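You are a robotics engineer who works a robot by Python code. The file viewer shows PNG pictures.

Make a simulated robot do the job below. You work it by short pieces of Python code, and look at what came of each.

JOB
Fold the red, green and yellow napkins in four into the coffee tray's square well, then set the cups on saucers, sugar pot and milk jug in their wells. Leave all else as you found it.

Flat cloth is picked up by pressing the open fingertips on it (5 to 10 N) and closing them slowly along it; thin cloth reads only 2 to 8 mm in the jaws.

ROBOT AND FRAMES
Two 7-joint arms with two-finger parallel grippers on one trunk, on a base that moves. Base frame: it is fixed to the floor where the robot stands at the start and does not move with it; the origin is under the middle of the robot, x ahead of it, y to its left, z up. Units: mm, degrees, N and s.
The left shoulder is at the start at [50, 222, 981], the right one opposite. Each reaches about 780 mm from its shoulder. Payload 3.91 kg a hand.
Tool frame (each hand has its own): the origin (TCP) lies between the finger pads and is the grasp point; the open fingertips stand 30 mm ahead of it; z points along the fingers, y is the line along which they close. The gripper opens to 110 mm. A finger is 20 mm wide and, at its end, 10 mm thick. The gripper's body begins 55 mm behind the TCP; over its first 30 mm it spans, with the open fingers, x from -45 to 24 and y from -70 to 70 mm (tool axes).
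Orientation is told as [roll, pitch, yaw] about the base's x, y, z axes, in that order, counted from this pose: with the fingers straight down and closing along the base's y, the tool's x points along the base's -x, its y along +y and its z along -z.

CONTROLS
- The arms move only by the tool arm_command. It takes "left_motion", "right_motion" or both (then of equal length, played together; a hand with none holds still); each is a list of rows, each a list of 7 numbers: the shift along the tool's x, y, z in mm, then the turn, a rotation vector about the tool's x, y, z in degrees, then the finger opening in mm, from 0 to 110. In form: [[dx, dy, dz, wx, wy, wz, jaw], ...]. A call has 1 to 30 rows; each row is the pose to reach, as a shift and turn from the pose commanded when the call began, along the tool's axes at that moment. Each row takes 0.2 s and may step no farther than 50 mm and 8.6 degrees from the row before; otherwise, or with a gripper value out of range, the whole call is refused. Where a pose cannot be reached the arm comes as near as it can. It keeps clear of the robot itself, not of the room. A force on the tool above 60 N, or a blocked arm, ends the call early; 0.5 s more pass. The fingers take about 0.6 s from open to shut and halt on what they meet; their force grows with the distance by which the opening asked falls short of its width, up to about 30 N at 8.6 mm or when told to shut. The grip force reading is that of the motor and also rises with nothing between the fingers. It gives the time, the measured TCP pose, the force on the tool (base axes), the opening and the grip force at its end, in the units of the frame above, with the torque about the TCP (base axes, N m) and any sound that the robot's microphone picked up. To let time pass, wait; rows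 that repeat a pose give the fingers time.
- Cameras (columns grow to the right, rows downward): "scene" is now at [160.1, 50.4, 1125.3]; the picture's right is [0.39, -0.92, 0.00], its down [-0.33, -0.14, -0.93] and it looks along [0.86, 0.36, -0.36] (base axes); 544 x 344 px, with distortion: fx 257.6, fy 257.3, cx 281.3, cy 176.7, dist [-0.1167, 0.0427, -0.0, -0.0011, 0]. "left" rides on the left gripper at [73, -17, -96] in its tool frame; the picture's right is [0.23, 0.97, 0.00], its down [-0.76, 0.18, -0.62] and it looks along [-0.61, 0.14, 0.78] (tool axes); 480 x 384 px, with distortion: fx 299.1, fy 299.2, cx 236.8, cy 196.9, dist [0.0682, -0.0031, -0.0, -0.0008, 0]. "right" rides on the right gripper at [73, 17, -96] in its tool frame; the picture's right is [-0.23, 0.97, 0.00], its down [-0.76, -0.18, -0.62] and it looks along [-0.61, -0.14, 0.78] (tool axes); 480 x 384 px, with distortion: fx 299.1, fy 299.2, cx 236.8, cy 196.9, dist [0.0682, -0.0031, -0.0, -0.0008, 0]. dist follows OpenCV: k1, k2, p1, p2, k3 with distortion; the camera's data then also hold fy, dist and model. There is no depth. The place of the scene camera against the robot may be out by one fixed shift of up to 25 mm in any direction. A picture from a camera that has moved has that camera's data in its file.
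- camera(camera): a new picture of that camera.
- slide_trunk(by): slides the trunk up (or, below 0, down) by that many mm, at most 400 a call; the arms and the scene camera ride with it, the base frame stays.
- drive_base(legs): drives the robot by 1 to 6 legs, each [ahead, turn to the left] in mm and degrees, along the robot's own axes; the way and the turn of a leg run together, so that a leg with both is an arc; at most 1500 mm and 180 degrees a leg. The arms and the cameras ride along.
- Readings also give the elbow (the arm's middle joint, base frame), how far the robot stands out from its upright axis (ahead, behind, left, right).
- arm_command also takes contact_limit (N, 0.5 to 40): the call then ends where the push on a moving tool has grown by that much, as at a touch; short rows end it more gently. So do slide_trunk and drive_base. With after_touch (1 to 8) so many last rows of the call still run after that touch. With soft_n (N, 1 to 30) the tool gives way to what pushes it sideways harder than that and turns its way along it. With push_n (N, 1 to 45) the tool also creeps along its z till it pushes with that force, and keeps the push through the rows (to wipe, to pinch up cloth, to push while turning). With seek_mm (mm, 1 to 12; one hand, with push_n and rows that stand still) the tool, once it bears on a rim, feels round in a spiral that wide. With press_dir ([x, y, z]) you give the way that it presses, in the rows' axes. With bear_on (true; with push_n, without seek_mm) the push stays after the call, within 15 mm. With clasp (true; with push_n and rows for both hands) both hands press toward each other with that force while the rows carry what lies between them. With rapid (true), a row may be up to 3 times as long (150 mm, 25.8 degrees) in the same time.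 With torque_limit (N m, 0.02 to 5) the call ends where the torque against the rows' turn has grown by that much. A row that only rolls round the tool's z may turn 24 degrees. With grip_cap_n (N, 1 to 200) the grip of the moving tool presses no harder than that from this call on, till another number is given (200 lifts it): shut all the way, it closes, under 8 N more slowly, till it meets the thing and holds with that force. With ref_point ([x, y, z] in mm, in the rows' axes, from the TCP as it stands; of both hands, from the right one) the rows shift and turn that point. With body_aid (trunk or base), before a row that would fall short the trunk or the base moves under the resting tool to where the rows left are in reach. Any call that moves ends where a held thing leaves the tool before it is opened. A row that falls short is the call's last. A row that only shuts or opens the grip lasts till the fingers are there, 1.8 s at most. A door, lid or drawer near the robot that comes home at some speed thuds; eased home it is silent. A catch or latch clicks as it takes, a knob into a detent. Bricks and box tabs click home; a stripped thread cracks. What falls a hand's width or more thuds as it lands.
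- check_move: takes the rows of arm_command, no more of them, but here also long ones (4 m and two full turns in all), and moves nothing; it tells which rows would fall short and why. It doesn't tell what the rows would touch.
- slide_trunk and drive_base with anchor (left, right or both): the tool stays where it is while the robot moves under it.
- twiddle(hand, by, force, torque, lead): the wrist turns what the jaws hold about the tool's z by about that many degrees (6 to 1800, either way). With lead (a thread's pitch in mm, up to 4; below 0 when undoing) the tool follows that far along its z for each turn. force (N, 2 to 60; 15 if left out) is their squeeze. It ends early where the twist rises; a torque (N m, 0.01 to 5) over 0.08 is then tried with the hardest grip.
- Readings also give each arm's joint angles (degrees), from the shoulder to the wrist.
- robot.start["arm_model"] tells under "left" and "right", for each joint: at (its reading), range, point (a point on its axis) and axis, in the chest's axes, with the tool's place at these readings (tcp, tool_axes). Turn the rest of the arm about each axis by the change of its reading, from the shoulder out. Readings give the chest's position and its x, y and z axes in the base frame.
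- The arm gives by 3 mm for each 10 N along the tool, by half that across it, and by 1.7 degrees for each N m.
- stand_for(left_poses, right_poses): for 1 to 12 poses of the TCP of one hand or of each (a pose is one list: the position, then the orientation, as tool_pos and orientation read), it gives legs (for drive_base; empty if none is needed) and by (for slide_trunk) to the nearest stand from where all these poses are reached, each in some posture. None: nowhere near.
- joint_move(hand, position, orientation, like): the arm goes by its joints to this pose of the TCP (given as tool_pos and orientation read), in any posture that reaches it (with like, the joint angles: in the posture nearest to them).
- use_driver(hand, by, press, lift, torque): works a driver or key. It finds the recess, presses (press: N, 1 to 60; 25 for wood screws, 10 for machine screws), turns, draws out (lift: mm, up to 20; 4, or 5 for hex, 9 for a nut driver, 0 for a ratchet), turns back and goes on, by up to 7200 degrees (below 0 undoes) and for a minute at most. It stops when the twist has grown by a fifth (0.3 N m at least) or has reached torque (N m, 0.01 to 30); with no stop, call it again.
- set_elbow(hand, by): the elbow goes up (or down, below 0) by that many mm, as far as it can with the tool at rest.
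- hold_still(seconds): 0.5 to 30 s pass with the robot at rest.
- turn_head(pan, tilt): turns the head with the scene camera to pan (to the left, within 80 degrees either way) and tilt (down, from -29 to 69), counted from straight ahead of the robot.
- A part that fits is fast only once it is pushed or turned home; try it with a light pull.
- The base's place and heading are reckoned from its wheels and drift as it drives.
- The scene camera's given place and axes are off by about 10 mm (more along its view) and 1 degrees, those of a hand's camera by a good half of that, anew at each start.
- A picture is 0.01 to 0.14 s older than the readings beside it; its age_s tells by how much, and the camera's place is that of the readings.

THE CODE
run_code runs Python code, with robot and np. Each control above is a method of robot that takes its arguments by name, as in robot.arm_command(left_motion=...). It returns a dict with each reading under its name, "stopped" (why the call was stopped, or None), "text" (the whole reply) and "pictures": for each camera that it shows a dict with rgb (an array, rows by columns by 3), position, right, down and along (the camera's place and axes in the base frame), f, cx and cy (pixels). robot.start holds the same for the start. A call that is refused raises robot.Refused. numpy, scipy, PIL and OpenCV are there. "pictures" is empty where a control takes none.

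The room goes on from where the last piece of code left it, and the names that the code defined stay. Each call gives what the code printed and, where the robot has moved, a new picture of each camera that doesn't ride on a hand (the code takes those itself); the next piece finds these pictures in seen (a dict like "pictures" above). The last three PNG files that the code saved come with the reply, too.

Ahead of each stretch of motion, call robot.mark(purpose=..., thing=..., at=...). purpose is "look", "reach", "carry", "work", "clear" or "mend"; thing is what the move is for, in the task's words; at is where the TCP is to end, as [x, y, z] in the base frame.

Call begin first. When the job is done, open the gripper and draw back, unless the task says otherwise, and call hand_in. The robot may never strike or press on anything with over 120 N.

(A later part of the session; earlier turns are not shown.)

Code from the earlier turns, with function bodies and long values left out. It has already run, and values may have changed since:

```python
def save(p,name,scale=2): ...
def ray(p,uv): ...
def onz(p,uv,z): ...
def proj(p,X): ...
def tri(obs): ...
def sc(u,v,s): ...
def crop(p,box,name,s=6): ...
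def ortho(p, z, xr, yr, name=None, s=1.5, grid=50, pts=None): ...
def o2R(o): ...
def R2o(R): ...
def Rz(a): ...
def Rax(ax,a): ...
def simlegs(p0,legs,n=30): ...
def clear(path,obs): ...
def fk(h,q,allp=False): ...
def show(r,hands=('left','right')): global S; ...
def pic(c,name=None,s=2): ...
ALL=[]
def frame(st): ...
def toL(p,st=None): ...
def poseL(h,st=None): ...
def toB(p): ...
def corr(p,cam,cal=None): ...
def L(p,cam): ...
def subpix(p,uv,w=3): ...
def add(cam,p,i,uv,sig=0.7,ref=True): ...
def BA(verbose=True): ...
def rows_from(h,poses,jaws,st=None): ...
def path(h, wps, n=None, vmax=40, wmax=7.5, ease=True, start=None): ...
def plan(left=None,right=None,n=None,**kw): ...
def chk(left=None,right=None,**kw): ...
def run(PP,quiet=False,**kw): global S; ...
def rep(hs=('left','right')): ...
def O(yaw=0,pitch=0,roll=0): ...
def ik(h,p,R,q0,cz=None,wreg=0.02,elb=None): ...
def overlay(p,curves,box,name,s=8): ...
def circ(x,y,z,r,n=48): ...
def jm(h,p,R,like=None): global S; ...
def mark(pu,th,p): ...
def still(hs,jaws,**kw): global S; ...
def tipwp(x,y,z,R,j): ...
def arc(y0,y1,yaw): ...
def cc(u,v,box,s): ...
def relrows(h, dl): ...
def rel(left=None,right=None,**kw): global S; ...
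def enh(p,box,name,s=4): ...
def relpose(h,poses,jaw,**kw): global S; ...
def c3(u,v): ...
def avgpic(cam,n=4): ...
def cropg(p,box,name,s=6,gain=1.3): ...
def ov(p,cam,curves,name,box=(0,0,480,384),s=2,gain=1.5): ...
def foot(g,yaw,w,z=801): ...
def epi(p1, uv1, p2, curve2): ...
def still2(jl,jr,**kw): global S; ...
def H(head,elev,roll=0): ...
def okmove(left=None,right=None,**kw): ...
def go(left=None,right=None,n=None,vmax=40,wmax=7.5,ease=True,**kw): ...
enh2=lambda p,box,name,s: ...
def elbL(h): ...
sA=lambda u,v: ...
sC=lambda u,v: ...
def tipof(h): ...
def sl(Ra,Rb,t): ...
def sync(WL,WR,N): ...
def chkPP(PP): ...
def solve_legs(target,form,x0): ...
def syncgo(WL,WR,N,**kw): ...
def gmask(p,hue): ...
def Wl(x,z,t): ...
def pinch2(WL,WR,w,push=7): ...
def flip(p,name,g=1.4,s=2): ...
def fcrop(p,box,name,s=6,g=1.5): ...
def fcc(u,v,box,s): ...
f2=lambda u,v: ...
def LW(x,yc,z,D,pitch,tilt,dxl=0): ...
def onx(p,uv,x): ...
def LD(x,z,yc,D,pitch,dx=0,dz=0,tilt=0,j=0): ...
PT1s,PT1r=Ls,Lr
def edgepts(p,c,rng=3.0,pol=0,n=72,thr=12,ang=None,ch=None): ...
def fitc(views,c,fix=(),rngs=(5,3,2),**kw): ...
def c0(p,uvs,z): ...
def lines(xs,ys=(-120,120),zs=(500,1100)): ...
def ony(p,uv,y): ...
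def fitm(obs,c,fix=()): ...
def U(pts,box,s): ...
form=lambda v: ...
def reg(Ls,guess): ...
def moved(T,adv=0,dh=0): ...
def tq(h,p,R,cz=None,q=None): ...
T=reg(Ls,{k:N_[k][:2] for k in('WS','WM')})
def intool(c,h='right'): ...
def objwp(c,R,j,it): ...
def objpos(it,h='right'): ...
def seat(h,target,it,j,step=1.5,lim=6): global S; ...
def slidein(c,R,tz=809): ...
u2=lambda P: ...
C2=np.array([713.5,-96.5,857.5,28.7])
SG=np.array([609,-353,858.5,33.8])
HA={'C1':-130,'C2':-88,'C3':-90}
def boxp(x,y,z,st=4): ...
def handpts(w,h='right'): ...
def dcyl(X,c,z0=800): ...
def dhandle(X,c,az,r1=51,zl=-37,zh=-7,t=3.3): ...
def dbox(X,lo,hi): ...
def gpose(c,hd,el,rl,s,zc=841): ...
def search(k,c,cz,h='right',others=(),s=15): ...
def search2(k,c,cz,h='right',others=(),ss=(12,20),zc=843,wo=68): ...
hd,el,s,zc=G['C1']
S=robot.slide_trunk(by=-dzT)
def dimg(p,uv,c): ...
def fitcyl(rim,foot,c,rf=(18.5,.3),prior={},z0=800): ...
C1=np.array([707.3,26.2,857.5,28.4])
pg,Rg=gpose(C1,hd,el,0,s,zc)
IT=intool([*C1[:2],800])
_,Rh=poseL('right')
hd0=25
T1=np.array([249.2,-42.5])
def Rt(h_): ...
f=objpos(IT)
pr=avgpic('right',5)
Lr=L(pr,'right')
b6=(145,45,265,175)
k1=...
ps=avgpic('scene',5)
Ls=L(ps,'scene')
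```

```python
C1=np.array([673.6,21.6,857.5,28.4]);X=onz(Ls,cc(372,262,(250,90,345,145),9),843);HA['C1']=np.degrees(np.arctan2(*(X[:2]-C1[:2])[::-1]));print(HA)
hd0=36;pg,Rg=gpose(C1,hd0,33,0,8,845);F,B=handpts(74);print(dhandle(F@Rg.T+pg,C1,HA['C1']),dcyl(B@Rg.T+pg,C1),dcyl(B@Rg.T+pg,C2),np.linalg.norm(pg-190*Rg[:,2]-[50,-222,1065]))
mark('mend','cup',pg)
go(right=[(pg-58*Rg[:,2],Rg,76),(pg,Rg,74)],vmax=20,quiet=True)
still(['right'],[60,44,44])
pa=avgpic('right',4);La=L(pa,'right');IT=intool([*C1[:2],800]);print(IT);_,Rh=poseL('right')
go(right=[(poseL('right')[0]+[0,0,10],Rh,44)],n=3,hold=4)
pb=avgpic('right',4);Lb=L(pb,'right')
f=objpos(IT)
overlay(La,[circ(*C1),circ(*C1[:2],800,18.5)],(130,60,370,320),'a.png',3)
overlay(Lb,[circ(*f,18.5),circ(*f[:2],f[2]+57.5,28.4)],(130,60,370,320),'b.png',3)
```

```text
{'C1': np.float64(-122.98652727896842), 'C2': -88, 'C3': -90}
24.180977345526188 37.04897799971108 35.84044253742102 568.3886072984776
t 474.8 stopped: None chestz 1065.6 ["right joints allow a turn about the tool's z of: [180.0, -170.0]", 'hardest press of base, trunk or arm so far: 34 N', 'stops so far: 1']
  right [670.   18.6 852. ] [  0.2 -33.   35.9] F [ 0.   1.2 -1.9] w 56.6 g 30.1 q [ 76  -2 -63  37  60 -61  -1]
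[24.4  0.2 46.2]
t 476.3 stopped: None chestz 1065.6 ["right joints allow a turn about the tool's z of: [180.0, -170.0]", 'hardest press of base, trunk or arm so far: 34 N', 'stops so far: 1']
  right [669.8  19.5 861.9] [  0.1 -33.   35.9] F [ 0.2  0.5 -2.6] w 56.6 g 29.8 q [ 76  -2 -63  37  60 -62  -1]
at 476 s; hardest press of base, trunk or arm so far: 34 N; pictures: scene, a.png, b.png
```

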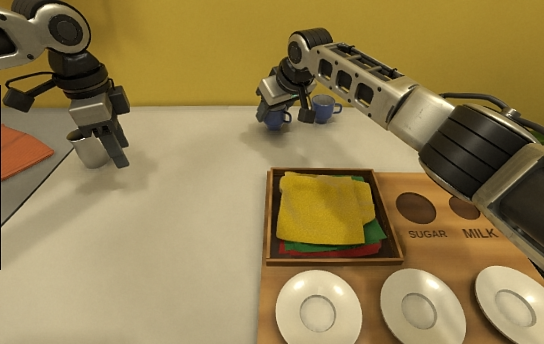

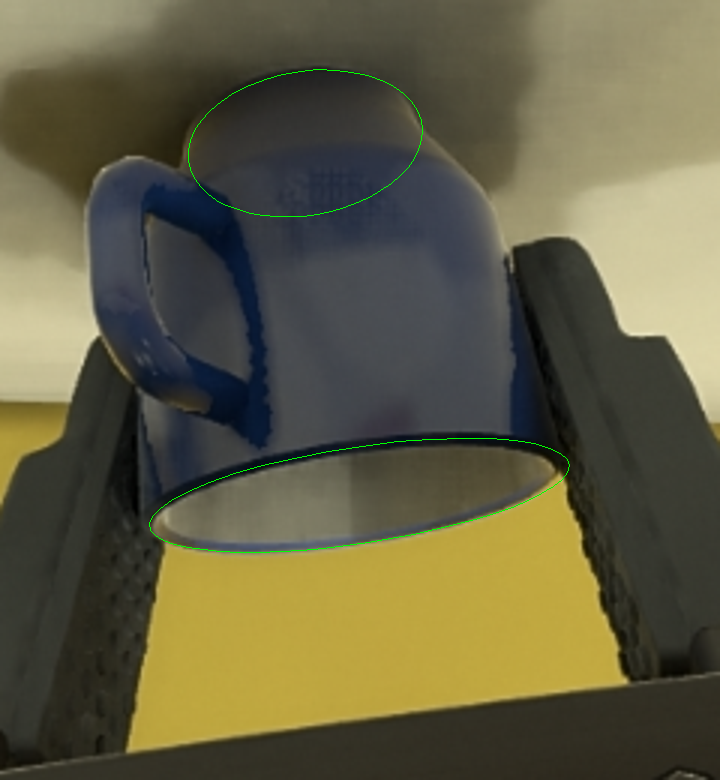

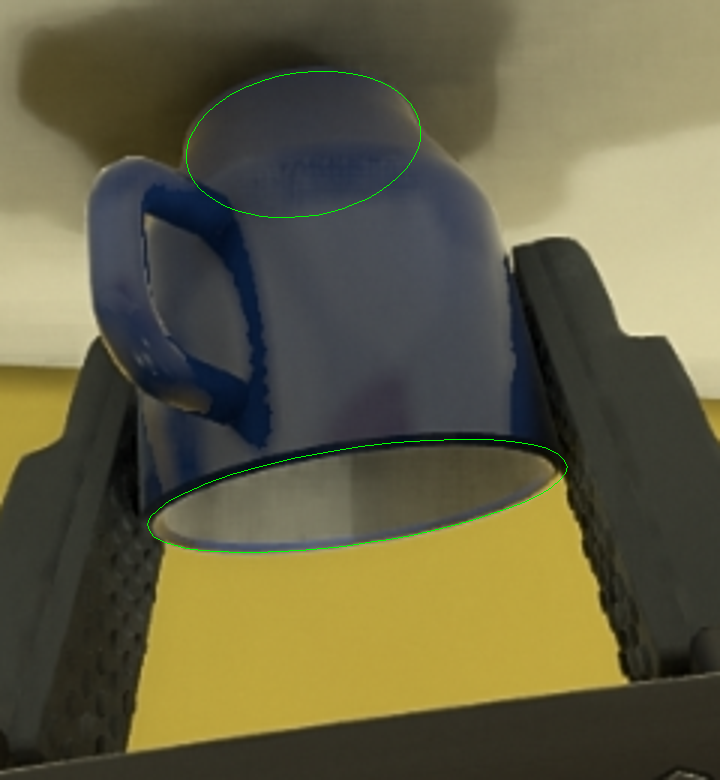

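```python
J=44
mark('carry','cup',objwp([*T1,810],Rt(105),J,IT)[0])
go(right=[objwp([655,16,838],Rt(38),J,IT),objwp([590,0,855],Rt(48),J,IT),objwp([470,-22,857],Rt(72),J,IT),objwp([345,-42,853],Rt(96),J,IT),objwp([266,-42,838],Rt(104),J,IT),objwp([*T1,823],Rt(105),J,IT)],vmax=26,wmax=6)
pr=avgpic('right',4);Lr=L(pr,'right');f=objpos(IT);print(f)
overlay(Lr,[circ(*f,18.5),circ(*f[:2],f[2]+57.5,28.4),circ(*T1,814.4,23.2),circ(*T1,824.2,54)],(60,10,420,280),'a.png',3)
```

```text
t 480.8 stopped: None chestz 1065.8 ["right joints allow a turn about the tool's z of: [190.0, -150.0]", 'hardest press of base, trunk or arm so far: 34 N', 'stops so far: 1']
  right [250.9 -48.2 875. ] [  0.3 -33.1 104.7] F [ 1.7  1.8 -5.4] w 56.6 g 29.8 q [ 54  44 -60 139  85 -79 -18]
[249.3 -43.6 823. ]
at 481 s; hardest press of base, trunk or arm so far: 34 N; pictures: scene, a.png
```

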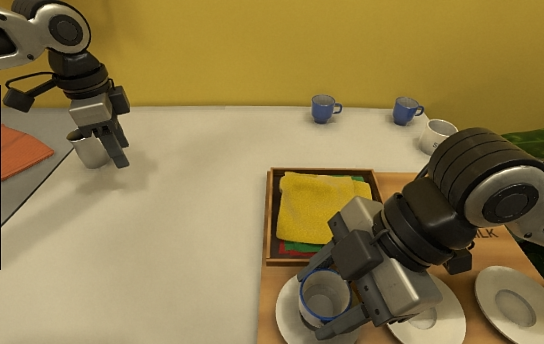

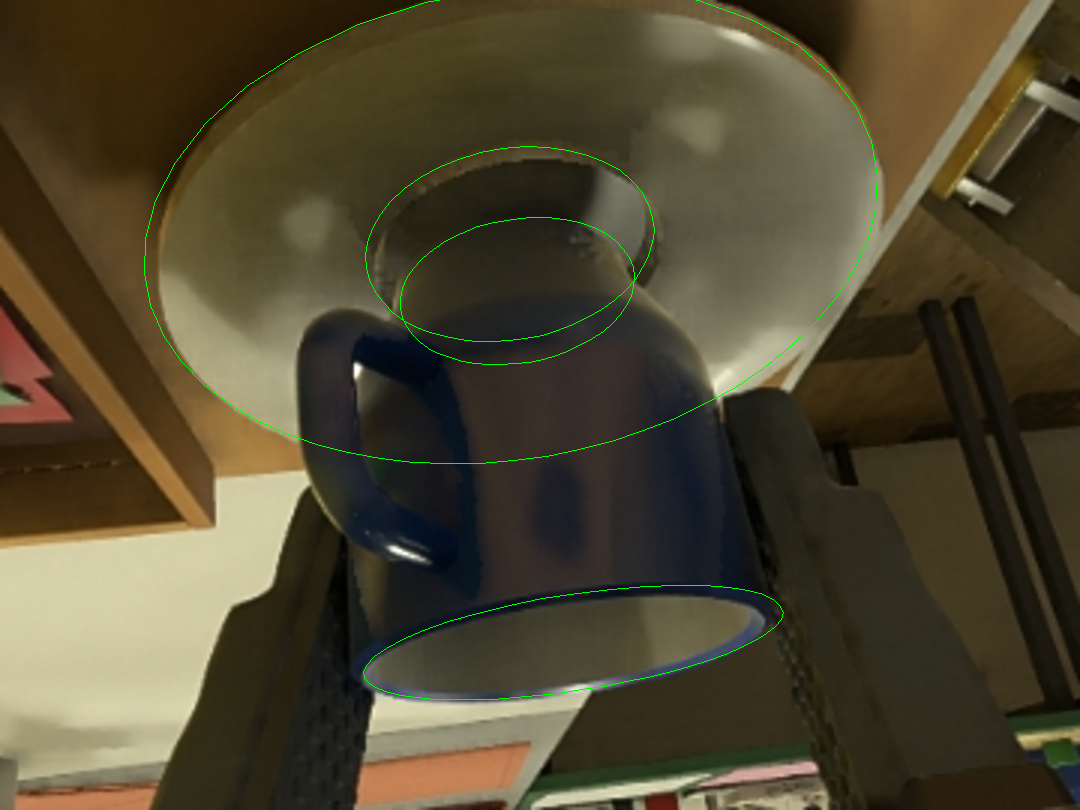

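```python
seat('right',[247.4,-42.8,808],IT,J,step=1.8,lim=7)
pr=avgpic('right',4);Lr=L(pr,'right');cropg(pr,(60,10,420,280),'a.png',3,1.6)
```

```text
t 483.1 stopped: stopped in row 9 (right hand): the force on the tool changed by as much as was asked; the commanded pose now lies on the row's line, as far along as the tool got chestz 1065.7 ["right joints allow a turn about the tool's z of: [190.0, -150.0]", 'hardest press of base, trunk or arm so far: 34 N', 'stops so far: 1', "stopped in row 9 (right hand): the force on the tool changed by as much as was asked; the commanded pose now lies on the row's line, as far along as the tool got"]
  right [249.6 -47.8 864. ] [  0.3 -33.  104.7] F [ 1.  -0.3  1.4] w 56.6 g 30.2 q [ 52  45 -62 139  83 -78 -19]
obj [248.  -43.4 812. ]
at 483 s; hardest press of base, trunk or arm so far: 34 N; pictures: scene, a.png
```

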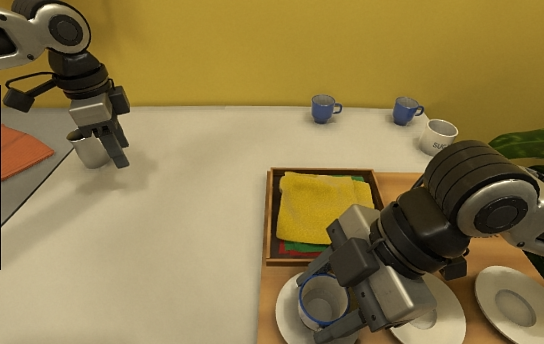

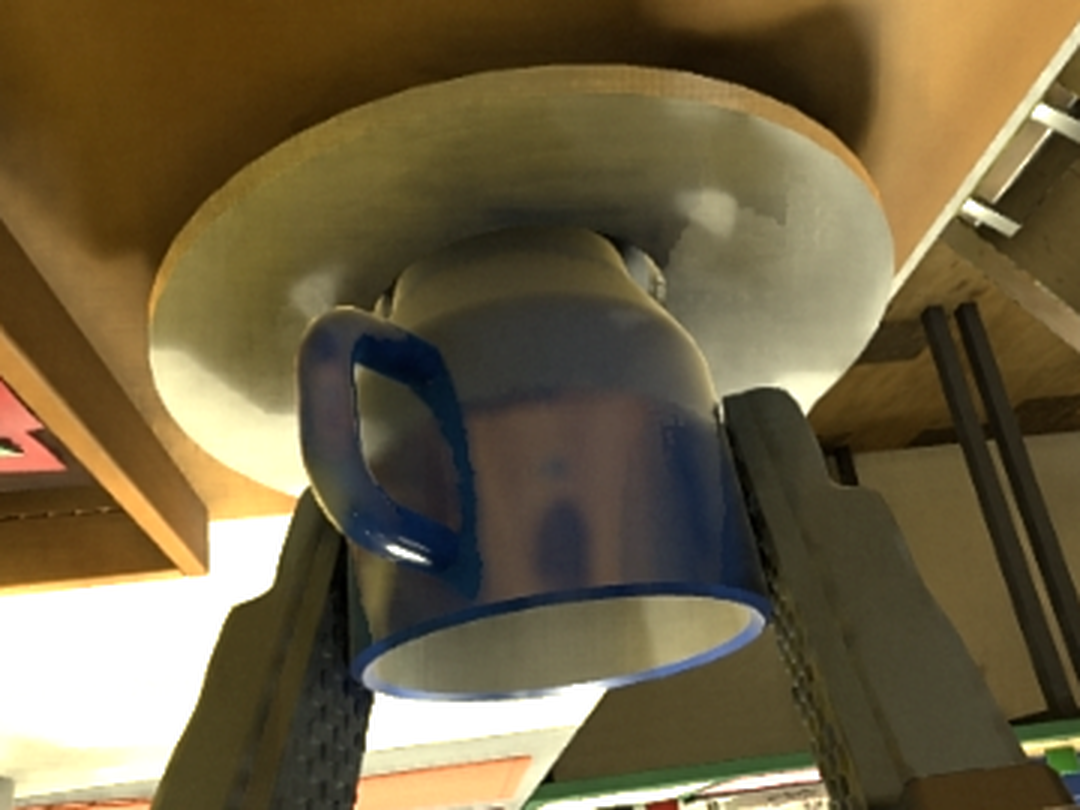

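```python
C2=np.array([715.5,-96.3,857.5,28.4]);C3=np.array([717,-309.5,857.5,28.4])
for cz in(1065,1030):
  for zc in(848,851):
    for k,c,oth in(('C2',C2,[C3,SG]),('C3',C3,[SG])):
        print(cz,zc,k,[o for o in search2(k,c,cz,others=oth,ss=(8,),zc=zc) if o[4]>1.5 and o[5]>3])
```

```text
1065 848 C2 [(45, 43, 8, 575, 2.3, 25), (50, 49, 8, 576, 3.0, 26)]
1065 848 C3 [(-50, 52, 8, 576, 3.4, 18)]
1065 851 C2 [(40, 40, 8, 573, 2.2, 28), (45, 43, 8, 575, 3.9, 28), (50, 49, 8, 576, 4.8, 29), (55, 64, 8, 578, 2.3, 6)]
1065 851 C3 [(-50, 49, 8, 578, 3.6, 22)]
1030 848 C2 [(45, 40, 8, 577, 2.7, 25), (50, 46, 8, 576, 3.9, 26), (55, 55, 8, 577, 3.7, 22)]
1030 848 C3 [(-55, 61, 8, 577, 6.2, 9), (-50, 46, 8, 578, 3.9, 22)]
1030 851 C2 [(40, 37, 8, 577, 2.5, 27), (45, 40, 8, 577, 4.3, 28), (50, 46, 8, 576, 5.6, 29), (55, 55, 8, 576, 5.6, 25)]
1030 851 C3 [(-55, 58, 8, 578, 6.3, 19), (-50, 46, 8, 577, 3.9, 24)]
at 483 s; hardest press of base, trunk or arm so far: 34 N; pictures: none, as the robot has not moved
```

```python
mark('clear','cup',(258,-76,912))
p,R_=poseL('right')
still(['right'],[74,74])
go(right=[(p-30*R_[:,2]+[0,0,3],R_,76),(p-55*R_[:,2]+[0,0,12],R_,76)],vmax=22,quiet=True)
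pr=avgpic('right',3);Lr=L(pr,'right');cropg(pr,(60,0,420,270),'b.png',3,1.5)
hd0=47;pg,Rg=gpose(C2,hd0,47,0,8,851)
mark('reach','cup',pg)
go(right=[(np.array([380,-110,930.]),H(88,37),76),(np.array([580,-140,918.]),H(56,45),72),(pg-60*Rg[:,2],Rg,70)],vmax=42)
pr=avgpic('right',5);Lr=L(pr,'right');save(pr,'r.png',2)
overlay(Lr,[circ(*C2),circ(*C2[:2],800,18.5)],(160,40,330,210),'a.png',5)
```

```text
t 483.8 stopped: None chestz 1065.7 ["right joints allow a turn about the tool's z of: [190.0, -150.0]", 'hardest press of base, trunk or arm so far: 34 N', 'stops so far: 1']
  right [249.7 -47.8 864. ] [  0.3 -33.  105.2] F [ 0.9 -0.4  0.9] w 73.6 g 0.1 q [ 52  45 -62 139  84 -78 -20]
t 488.2 stopped: None chestz 1066.2 ["right joints allow a turn about the tool's z of: [200.0, -140.0]", 'hardest press of base, trunk or arm so far: 34 N', 'stops so far: 1']
  right [ 681.8 -133.9  897.3] [ -0.2 -46.8  47.1] F [-2.3 -1.8  1.9] w 70.6 g 0.0 q [ 69  23 -50  55  77 -60 -29]
at 488 s; hardest press of base, trunk or arm so far: 34 N; pictures: scene, b.png, r.png, a.png
```

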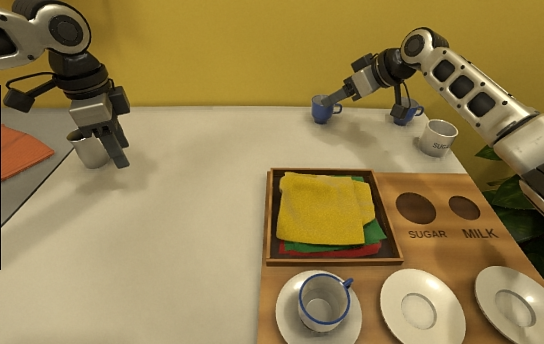

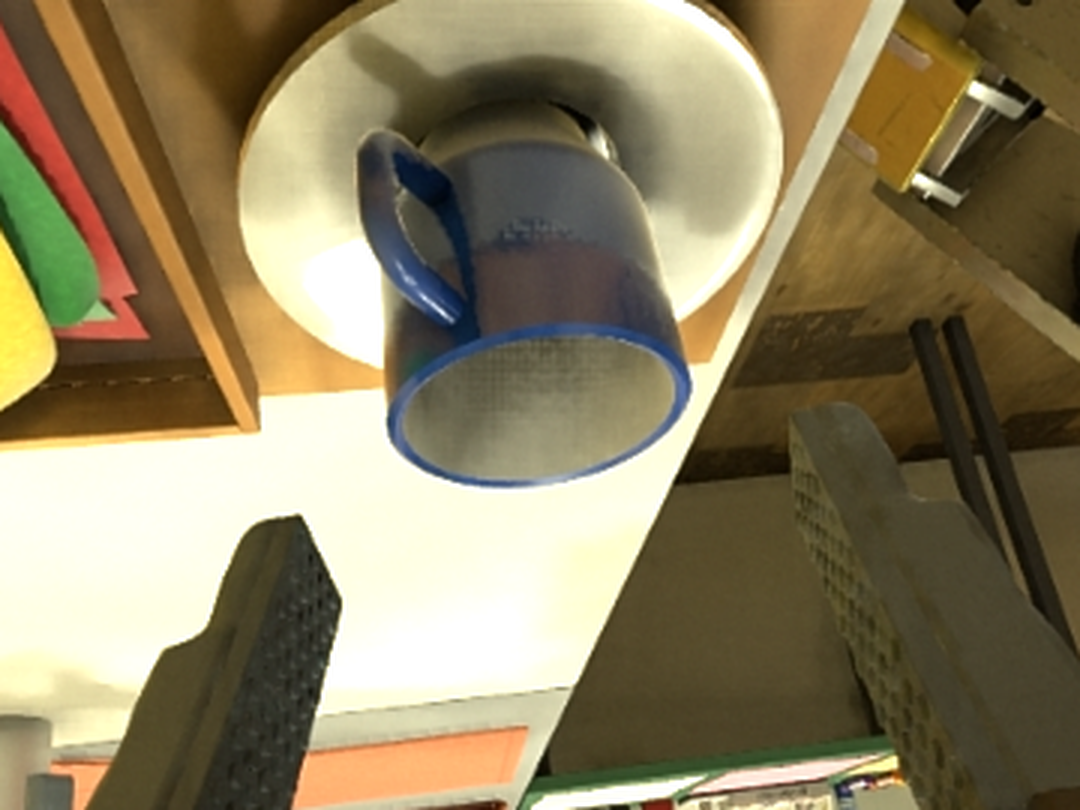

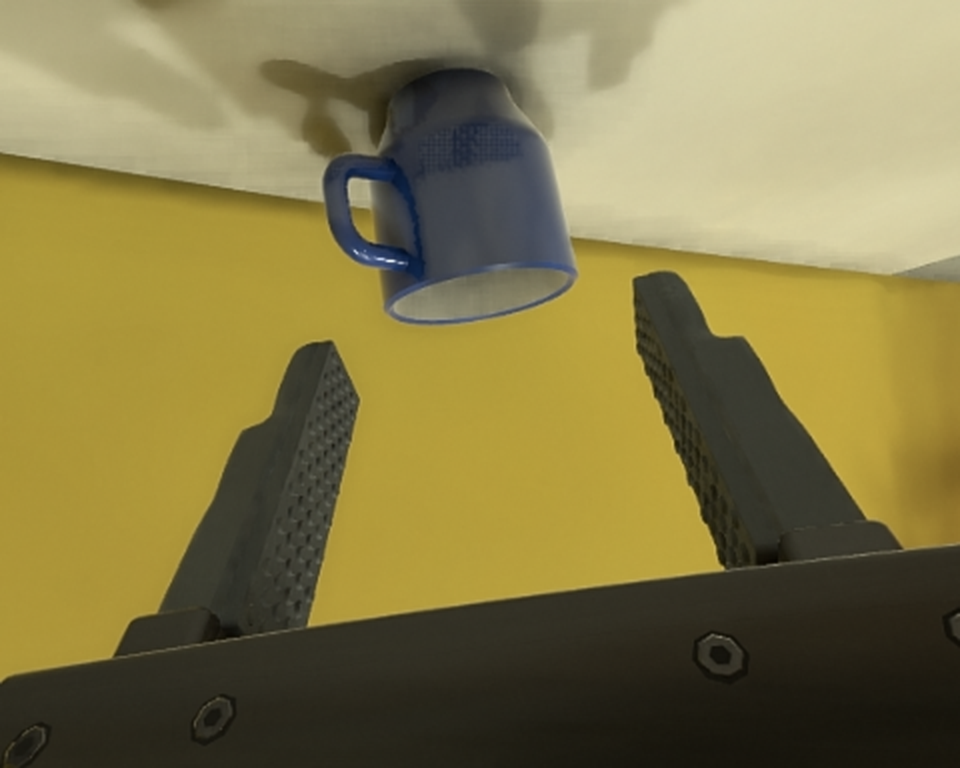

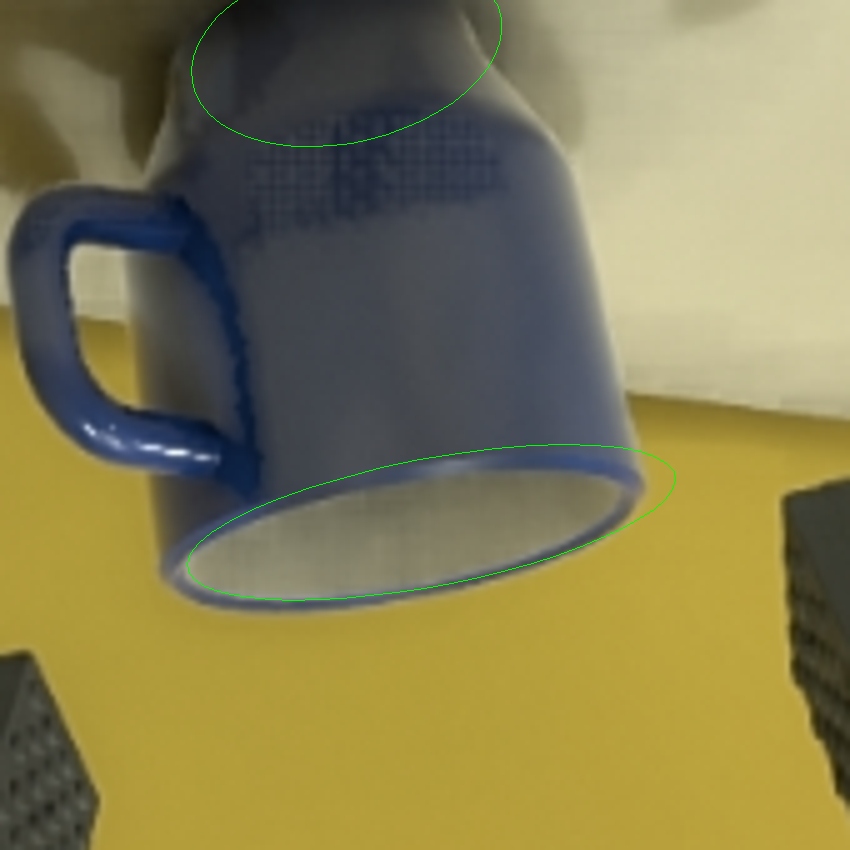

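```python
b5=(160,40,330,210)
k=fitcyl([(Lr,U([(162,575),(215,607),(310,612),(460,590),(580,545),(643,490),(600,458),(500,457),(370,480),(240,520)],b5,5))],[(Lr,u2([(397,95),(420,76),(455,68),(485,71),(503,85)]))],C2,prior={2:(857.5,2),3:(28.4,3)})
C2=np.r_[k[:2],857.5,28.4]
def haz(p,uv,c,r=47.5):
    d=ray(p,uv)[0];o=p['position'];a=d[:2]@d[:2];b=2*d[:2]@(o[:2]-c[:2]);cc_=(o[:2]-c[:2])@(o[:2]-c[:2])-r*r
    return [((X:=o+d*t).round(1),np.degrees(np.arctan2(X[1]-c[1],X[0]-c[0])).round(1)) for t in np.roots([a,b,cc_]).real]
print(haz(Lr,cc(42,300,b5,5),C2),haz(Lr,cc(215,458,b5,5),C2,29))
pg,Rg=gpose(C2,hd0,47,0,8,851);F,B=handpts(68);F2,_=handpts(57)
print([dhandle(np.vstack([F,F2])@Rg.T+pg,C2,a).round(1) for a in(-85,-88,-92,-96)],np.linalg.norm(pg-190*Rg[:,2]-[50,-222,1066]))
```

```text
[718.6 -97.9 858.   28.4  17.8] rms 0.57
[(array([ 762.8, -115.1,  811. ]), np.float64(-21.3)), (array([ 710.2, -144.6,  838.5]), np.float64(-100.1))] [(array([ 747.2, -102.5,  837.5]), np.float64(-9.1)), (array([ 712.9, -126.3,  851.5]), np.float64(-101.2))]
[np.float64(2.5), np.float64(3.8), np.float64(5.8), np.float64(7.7)] 575.6804584914427
at 488 s; hardest press of base, trunk or arm so far: 34 N; pictures: none, as the robot has not moved
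```

```python
go(right=[(pg,Rg,70)],vmax=20,quiet=True)
still(['right'],[58,44,44])
pa=avgpic('right',3);La=L(pa,'right');IT=intool([*C2[:2],800]);print(IT);_,Rh=poseL('right')
T2=np.array([248.0,-177.5])
mark('carry','cup',objwp([*T2,812],Rt(100),J,IT)[0])
go(right=[(poseL('right')[0]+[-4,-2,10],Rh,44)],n=3)
pb=avgpic('right',3);Lb=L(pb,'right');f=objpos(IT)
overlay(La,[circ(*C2),circ(*C2[:2],800,18.5)],(130,60,370,320),'a.png',3)
overlay(Lb,[circ(*f,18.5),circ(*f[:2],f[2]+57.5,28.4)],(130,60,370,320),'b.png',3)
```

```text
t 490.6 stopped: None chestz 1066.2 ["right joints allow a turn about the tool's z of: [210.0, -130.0]", 'hardest press of base, trunk or arm so far: 34 N', 'stops so far: 1']
  right [ 714.7 -101.7  857.1] [  0.4 -47.3  46.9] F [-1.  -3.8  2.4] w 57.1 g 29.6 q [ 72  10 -49  30  79 -54 -43]
[38.2 -0.5 42.8]
t 491.7 stopped: None chestz 1066.2 ["right joints allow a turn about the tool's z of: [210.0, -130.0]", 'hardest press of base, trunk or arm so far: 34 N', 'stops so far: 1']
  right [ 710.7 -104.   866.8] [  0.4 -47.2  46.8] F [-1.2 -3.2  2.5] w 57.1 g 29.4 q [ 72  12 -49  35  78 -55 -40]
at 492 s; hardest press of base, trunk or arm so far: 34 N; pictures: scene, a.png, b.png
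```

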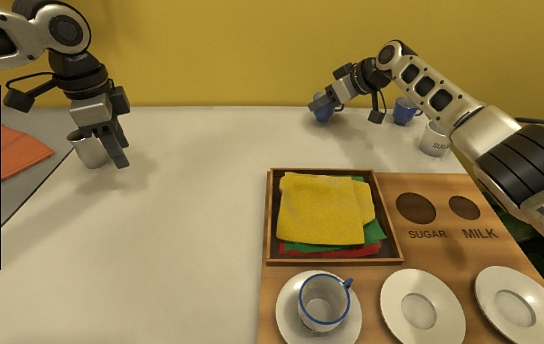

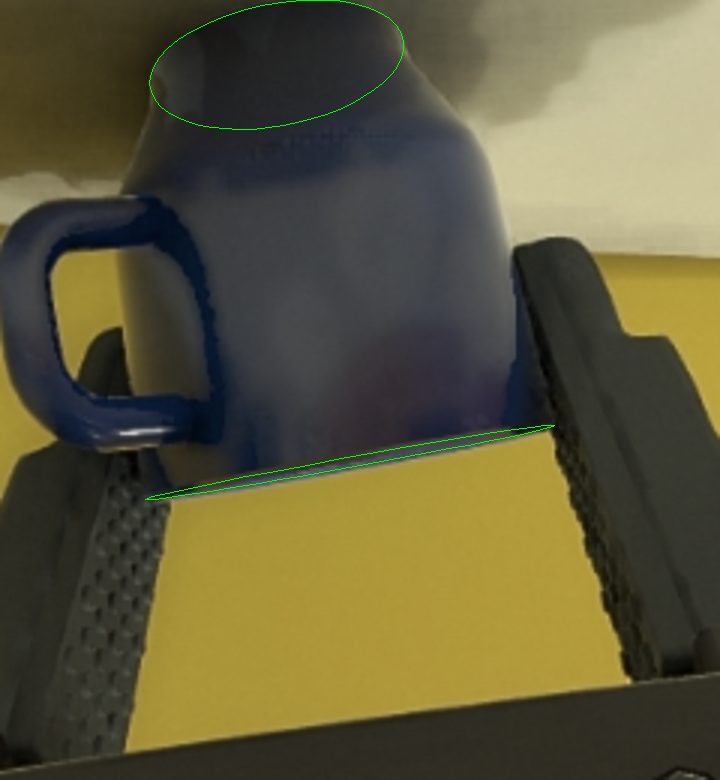

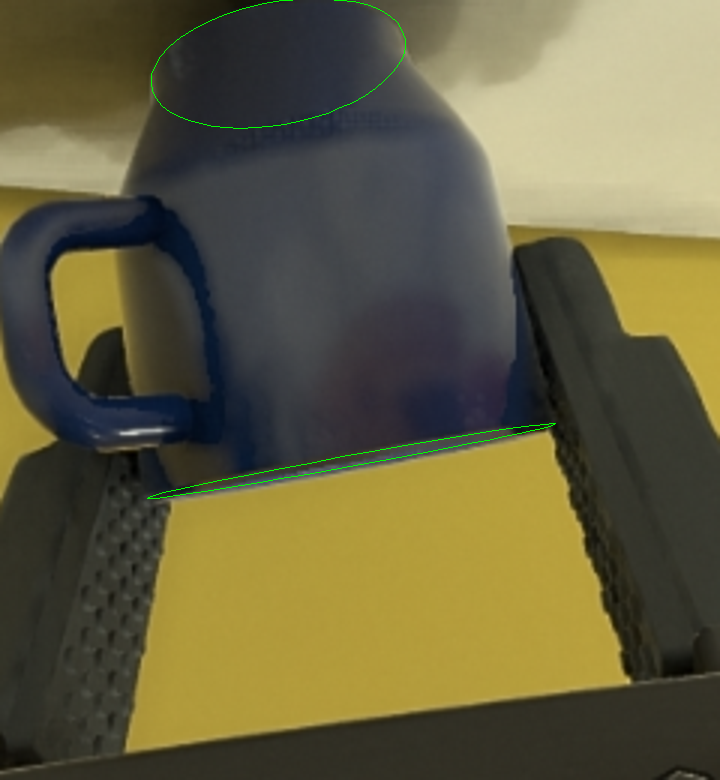

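```python
go(right=[objwp([690,-107,836],Rt(49),J,IT),objwp([610,-128,853],Rt(58),J,IT),objwp([470,-160,855],Rt(80),J,IT),objwp([340,-178,850],Rt(99),J,IT),objwp([266,-178,837],Rt(104),J,IT),objwp([*T2,823],Rt(105),J,IT)],vmax=28,wmax=6)
pr=avgpic('right',4);Lr=L(pr,'right');f=objpos(IT);print(f)
q=dict(Lr);q['rgb']=np.clip(q['rgb']*1.5,0,255).astype('u1')
overlay(q,[circ(*f,18.5),circ(*T2,814.4,23.2),circ(*T2,824.2,54)],(60,0,420,270),'a.png',3)
```

```text
t 496.2 stopped: None chestz 1065.7 ["right joints allow a turn about the tool's z of: [240.0, -100.0]", 'hardest press of base, trunk or arm so far: 34 N', 'stops so far: 1']
  right [ 248.8 -181.   879.2] [  0.1 -47.1 104.8] F [ 0.6 -1.6  1.2] w 56.6 g 27.4 q [ 25  85 -37 136 122 -62 -69]
[ 247.9 -175.8  822.1]
at 496 s; hardest press of base, trunk or arm so far: 34 N; pictures: scene, a.png
```

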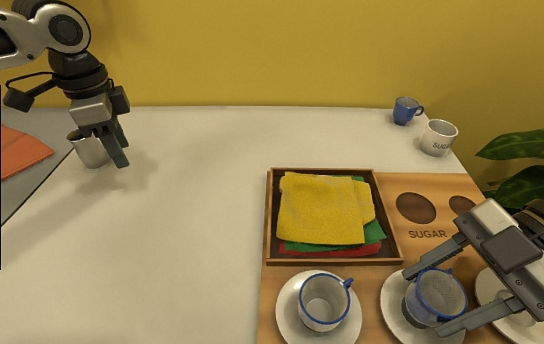

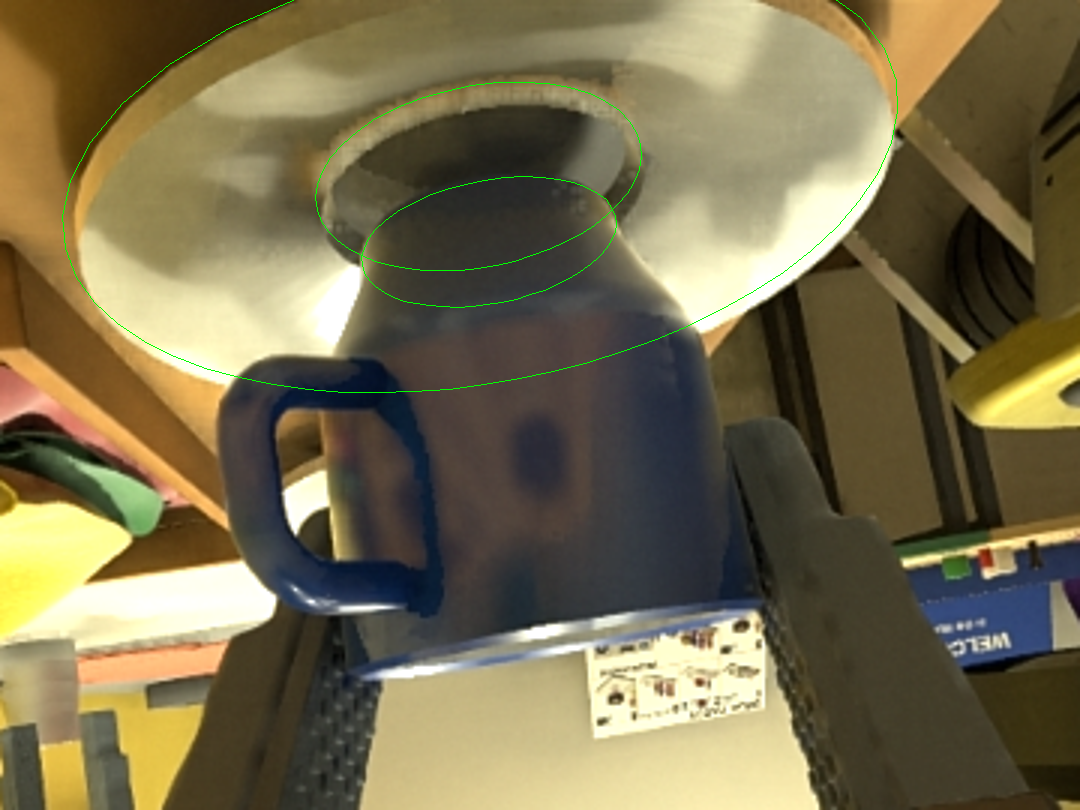

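```python
print(elbL('right'))
seat('right',[247.5,-177.6,809.5],IT,J,step=1.8,lim=7)
pr=avgpic('right',3);Lr=L(pr,'right');cropg(pr,(60,0,420,270),'a.png',3,1.6)
```

```text
[  80.5 -517.2 1038. ]
t 498.3 stopped: stopped in row 7 (right hand): the force on the tool changed by as much as was asked; the commanded pose now lies on the row's line, as far along as the tool got chestz 1065.6 ["right joints allow a turn about the tool's z of: [240.0, -100.0]", 'hardest press of base, trunk or arm so far: 34 N', 'stops so far: 1', "stopped in row 7 (right hand): the force on the tool changed by as much as was asked; the commanded pose now lies on the row's line, as far along as the tool got"]
  right [ 248.7 -183.1  869.5] [  0.1 -47.  104.8] F [-0.6  0.2  0.7] w 56.6 g 27.6 q [ 24  85 -38 135 121 -62 -71]
obj [ 247.7 -178.   812.4]
at 498 s; hardest press of base, trunk or arm so far: 34 N; pictures: scene, a.png
```

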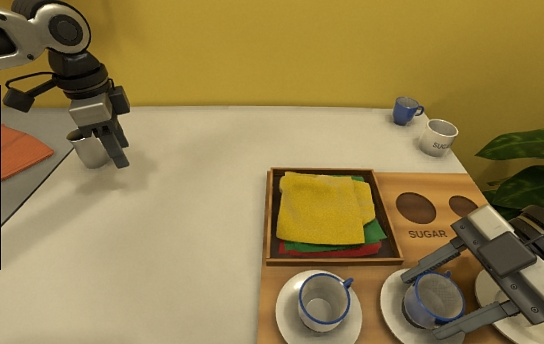

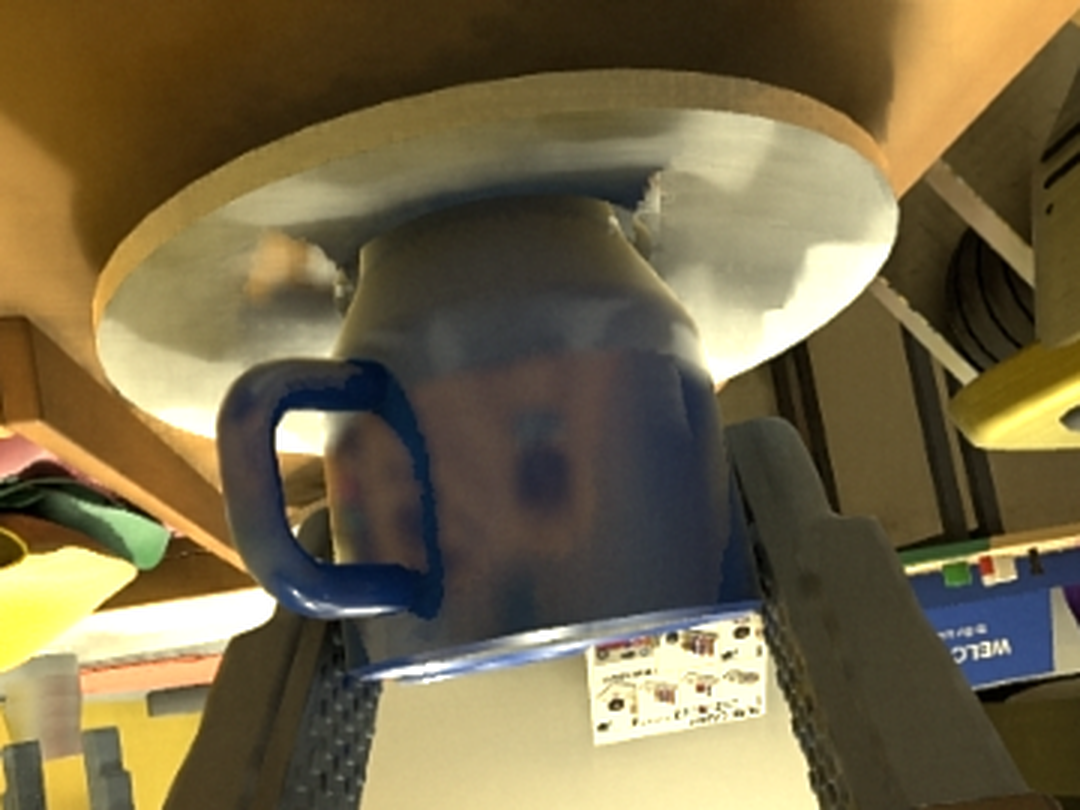

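```python
PC2=L([p for c,p in ALL if c=='right' and abs(p['state']['clock']-488.2)<.2][-1],'right')
az=np.radians(-100.5);u=np.array([np.cos(az),np.sin(az),0]);n=np.array([-u[1],u[0],0]);HM=[]
for uv in[(215,460),(140,442),(90,425),(50,370),(40,290),(45,235),(85,213),(170,222)]:
    d=ray(PC2,cc(*uv,b5,5))[0];o=PC2['position'];X=o+d*((np.r_[C2[:2],0]-o)@n)/(d@n);HM.append([(X[:2]-C2[:2])@u[:2],X[2]])
HM=np.array(HM);print(HM.round(1))
def hcurve(c,az): return np.c_[c[0]+HM[:,0]*np.cos(np.radians(az)),c[1]+HM[:,0]*np.sin(np.radians(az)),HM[:,1]]
ps=avgpic('scene',10);Ls=L(ps,'scene');bb=(388,90,432,130)
kk=fitc([Ls],C3,fix=(2,3),pol=0,rngs=(1.5,1),ch=(-1,0,1),thr=5)
overlay(Ls,[circ(*C3)]+[hcurve(C3,a) for a in(-75,-90,-105)],bb,'a.png',20)
cropg(Ls,bb,'b.png',20,1.2)
C3o=np.r_[Rz(-T[2])[:2,:2]@(C3[:2]-T[:2]),C3[2:]]
overlay(PT1r,[circ(*C3o),circ(*C3o[:2],800,18.5)]+[hcurve(C3o,a) for a in(-75,-90,-105)],(140,260,200,320),'c.png',14)
```

```text
[[ 28.7 851.5]
 [ 38.5 851. ]
 [ 44.5 850.2]
 [ 48.1 845.5]
 [ 47.8 837.7]
 [ 46.1 831.9]
 [ 40.7 828.3]
 [ 29.4 826.3]]
[ 716.5 -308.8  857.5   28.4] [62] med 0.19
at 498 s; hardest press of base, trunk or arm so far: 34 N; pictures: a.png, b.png, c.png
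```

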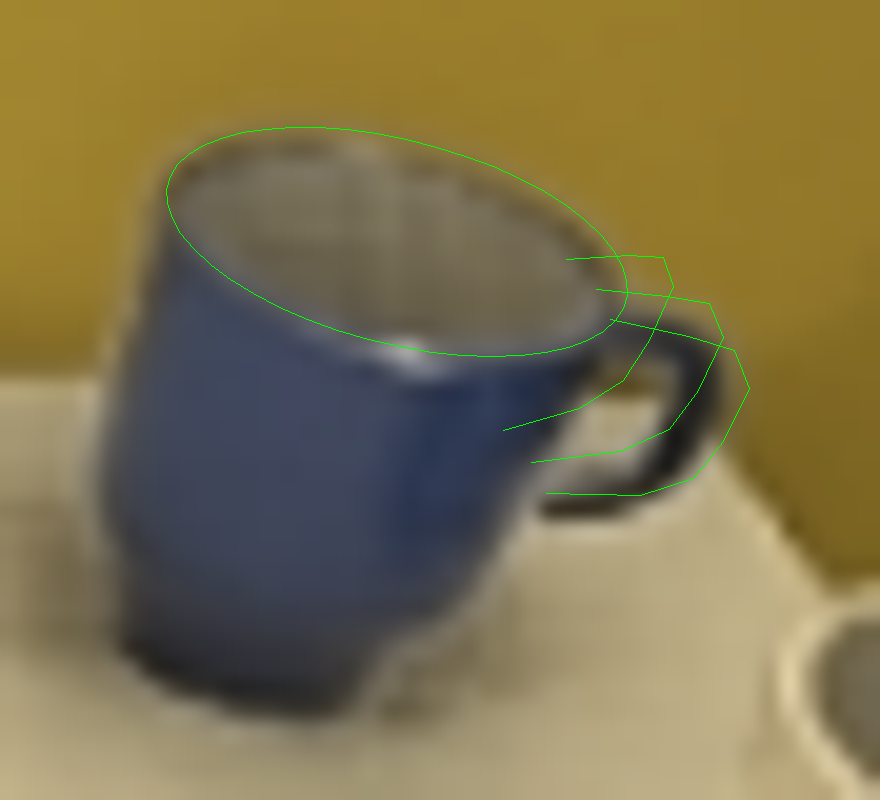

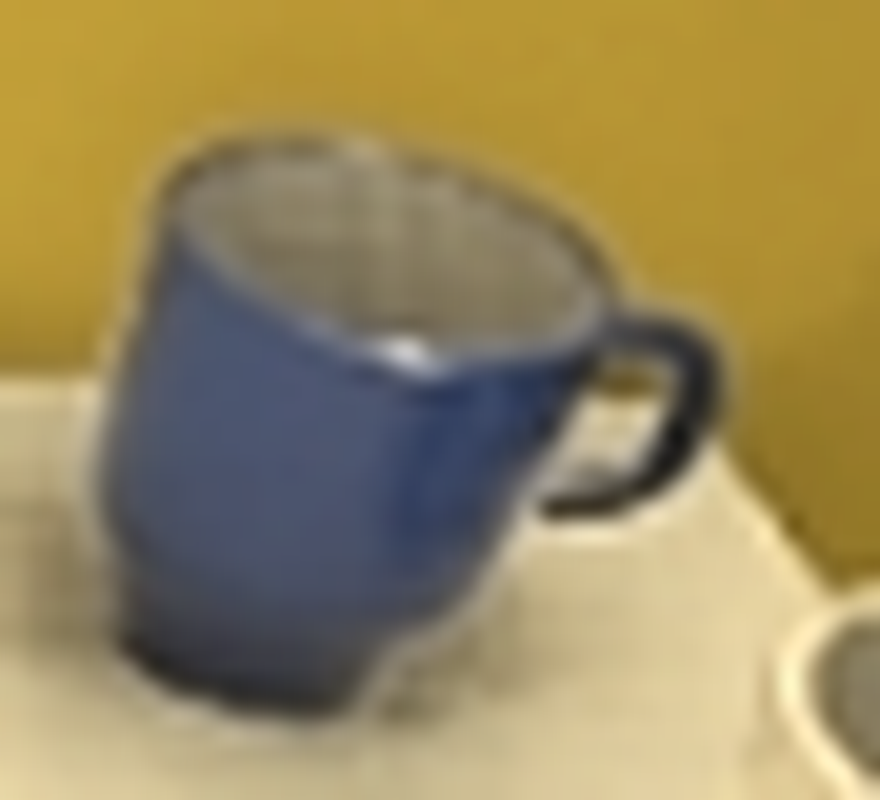

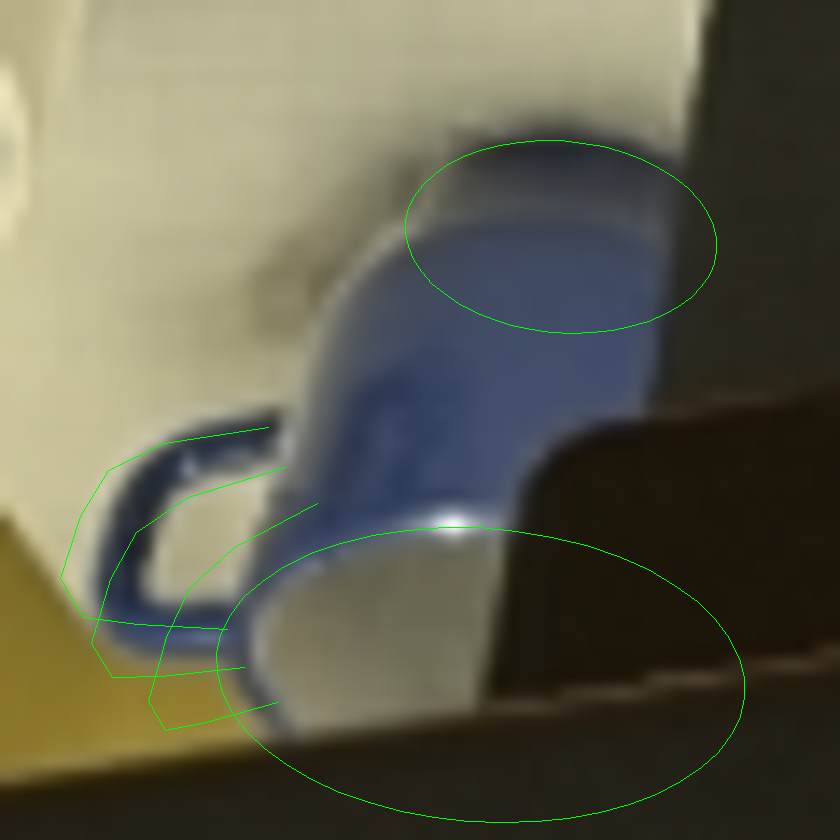

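```python
HA['C3']=-101;C3=np.array([716.5,-308.5,857.5,28.4])
dhandle.__defaults__=(50,-37,-5,3.3)
for cz in(1065,1020):
  for zc in(851,853):
    print(cz,zc,[o for o in search2('C3',C3,cz,others=[SG],ss=(8,12),zc=zc) if o[4]>0.5 and o[5]>0])
```

```text
1065 851 [(25, 37, 8, 578, 0.9, 7), (25, 37, 12, 576, 0.8, 10), (30, 40, 12, 577, 2.3, 3)]
1065 853 [(25, 37, 8, 578, 1.4, 9), (25, 37, 12, 575, 1.5, 12), (30, 40, 12, 577, 3.5, 5)]
1020 851 [(-55, 55, 12, 576, 1.8, 28), (25, 37, 8, 575, 0.9, 7), (25, 37, 12, 573, 0.8, 10), (30, 40, 12, 575, 2.3, 3)]
1020 853 [(-55, 55, 12, 576, 1.8, 30), (25, 37, 8, 575, 1.4, 9), (25, 37, 12, 573, 1.5, 12), (30, 40, 8, 576, 3.3, 2), (30, 40, 12, 575, 3.5, 5)]
at 498 s; hardest press of base, trunk or arm so far: 34 N; pictures: none, as the robot has not moved
```

```python
pp=[p for c,p in ALL if c=='scene' and abs(p['state']['clock']-330.0)<.2][-1];Lp=L(pp,'scene')
S_=S;S=dict(pp['state']);p_,R_=poseL('right');S=S_
def boxe(lo,hi,M=np.eye(3),o=np.zeros(3)):
    E=[]
    for a in range(3):
        b,c=[i for i in range(3) if i!=a]
        for u in(lo[b],hi[b]):
            for v in(lo[c],hi[c]):
                P=np.zeros((2,3));P[:,a]=lo[a],hi[a];P[:,b]=u;P[:,c]=v;E.append((P@M.T+o)@R_.T+p_)
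    return E
Mc=np.array([[-0.23,0.97,0],[-0.76,-0.18,-0.62],[-0.61,-0.14,0.78]]).T
overlay(Lp,boxe((-14,-14,-27),(14,14,0),Mc,np.array([73,17,-96]))+boxe((-45,-70,-85),(24,70,-55)),(370,0,544,130),'a.png',6)
```

```text
at 498 s; hardest press of base, trunk or arm so far: 34 N; pictures: a.png
```

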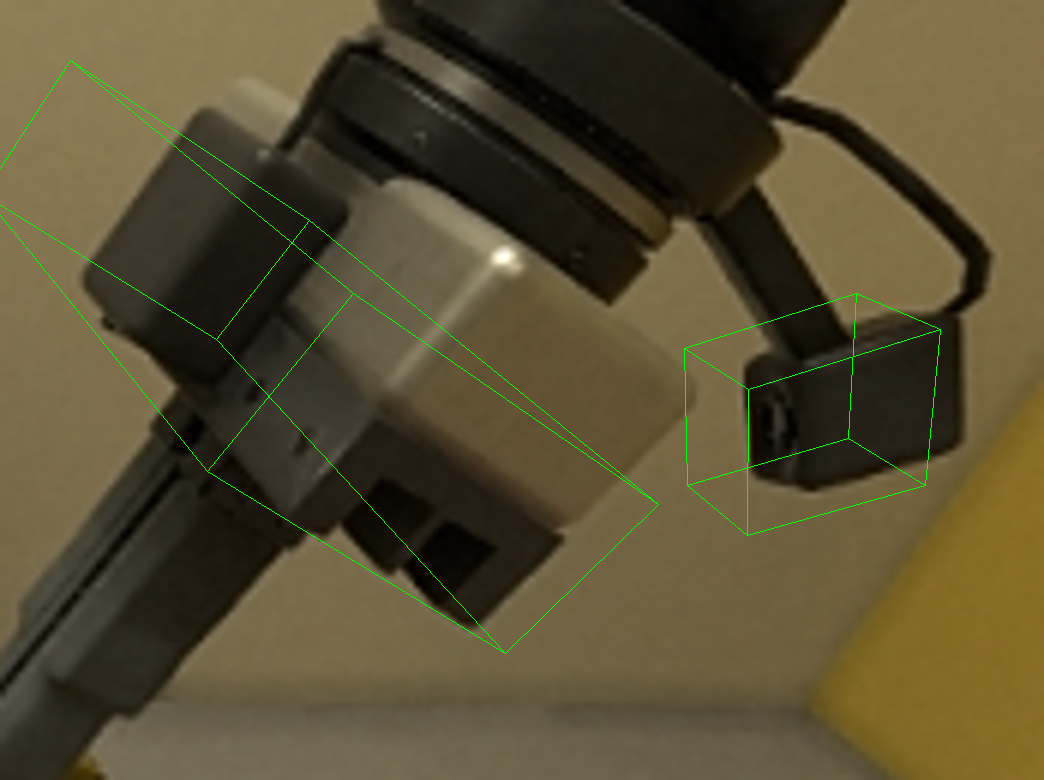

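```python
mark('clear','cup',(258,-222,915))
p,R_=poseL('right')
still(['right'],[72,72])
go(right=[(p-30*R_[:,2]+[0,0,4],R_,74),(p-52*R_[:,2]+[0,0,14],R_,74)],vmax=22,quiet=True)
hd0=31;pg,Rg=gpose(C3,hd0,42,0,10,852.5);F,B=handpts(68);F2,_=handpts(57)
print([dhandle(np.vstack([F,F2])@Rg.T+pg,C3,a).round(1) for a in(-95,-101,-107)],np.linalg.norm(pg-190*Rg[:,2]-[50,-222,1066]))
mark('reach','cup',pg)
go(right=[(np.array([390,-270,935.]),H(82,45),74),(np.array([590,-325,930.]),H(42,42),72),(pg-58*Rg[:,2],Rg,70)],vmax=42)
pr=avgpic('right',5);Lr=L(pr,'right');save(pr,'r.png',2)
overlay(Lr,[circ(*C3),circ(*C3[:2],800,18.5),hcurve(C3,-101)],(140,20,320,200),'a.png',5)
```

```text
t 499.1 stopped: None chestz 1065.7 ["right joints allow a turn about the tool's z of: [240.0, -100.0]", 'hardest press of base, trunk or arm so far: 34 N', 'stops so far: 1']
  right [ 248.7 -183.1  869.5] [  0.1 -47.  104.8] F [-0.8  0.1  0. ] w 72.5 g 0.0 q [ 24  85 -38 135 121 -62 -71]
[np.float64(0.3), np.float64(3.2), np.float64(6.1)] 576.9194385983243
t 503.4 stopped: None chestz 1065.7 ["right joints allow a turn about the tool's z of: [210.0, -140.0]", 'hardest press of base, trunk or arm so far: 34 N', 'stops so far: 1']
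  right [ 677.3 -330.5  900.4] [  0.6 -42.1  30.9] F [-3.1  1.   1.2] w 69.4 g 0.0 q [ 69  37 -44  50  77 -66 -32]
at 503 s; hardest press of base, trunk or arm so far: 34 N; pictures: scene, r.png, a.png
```

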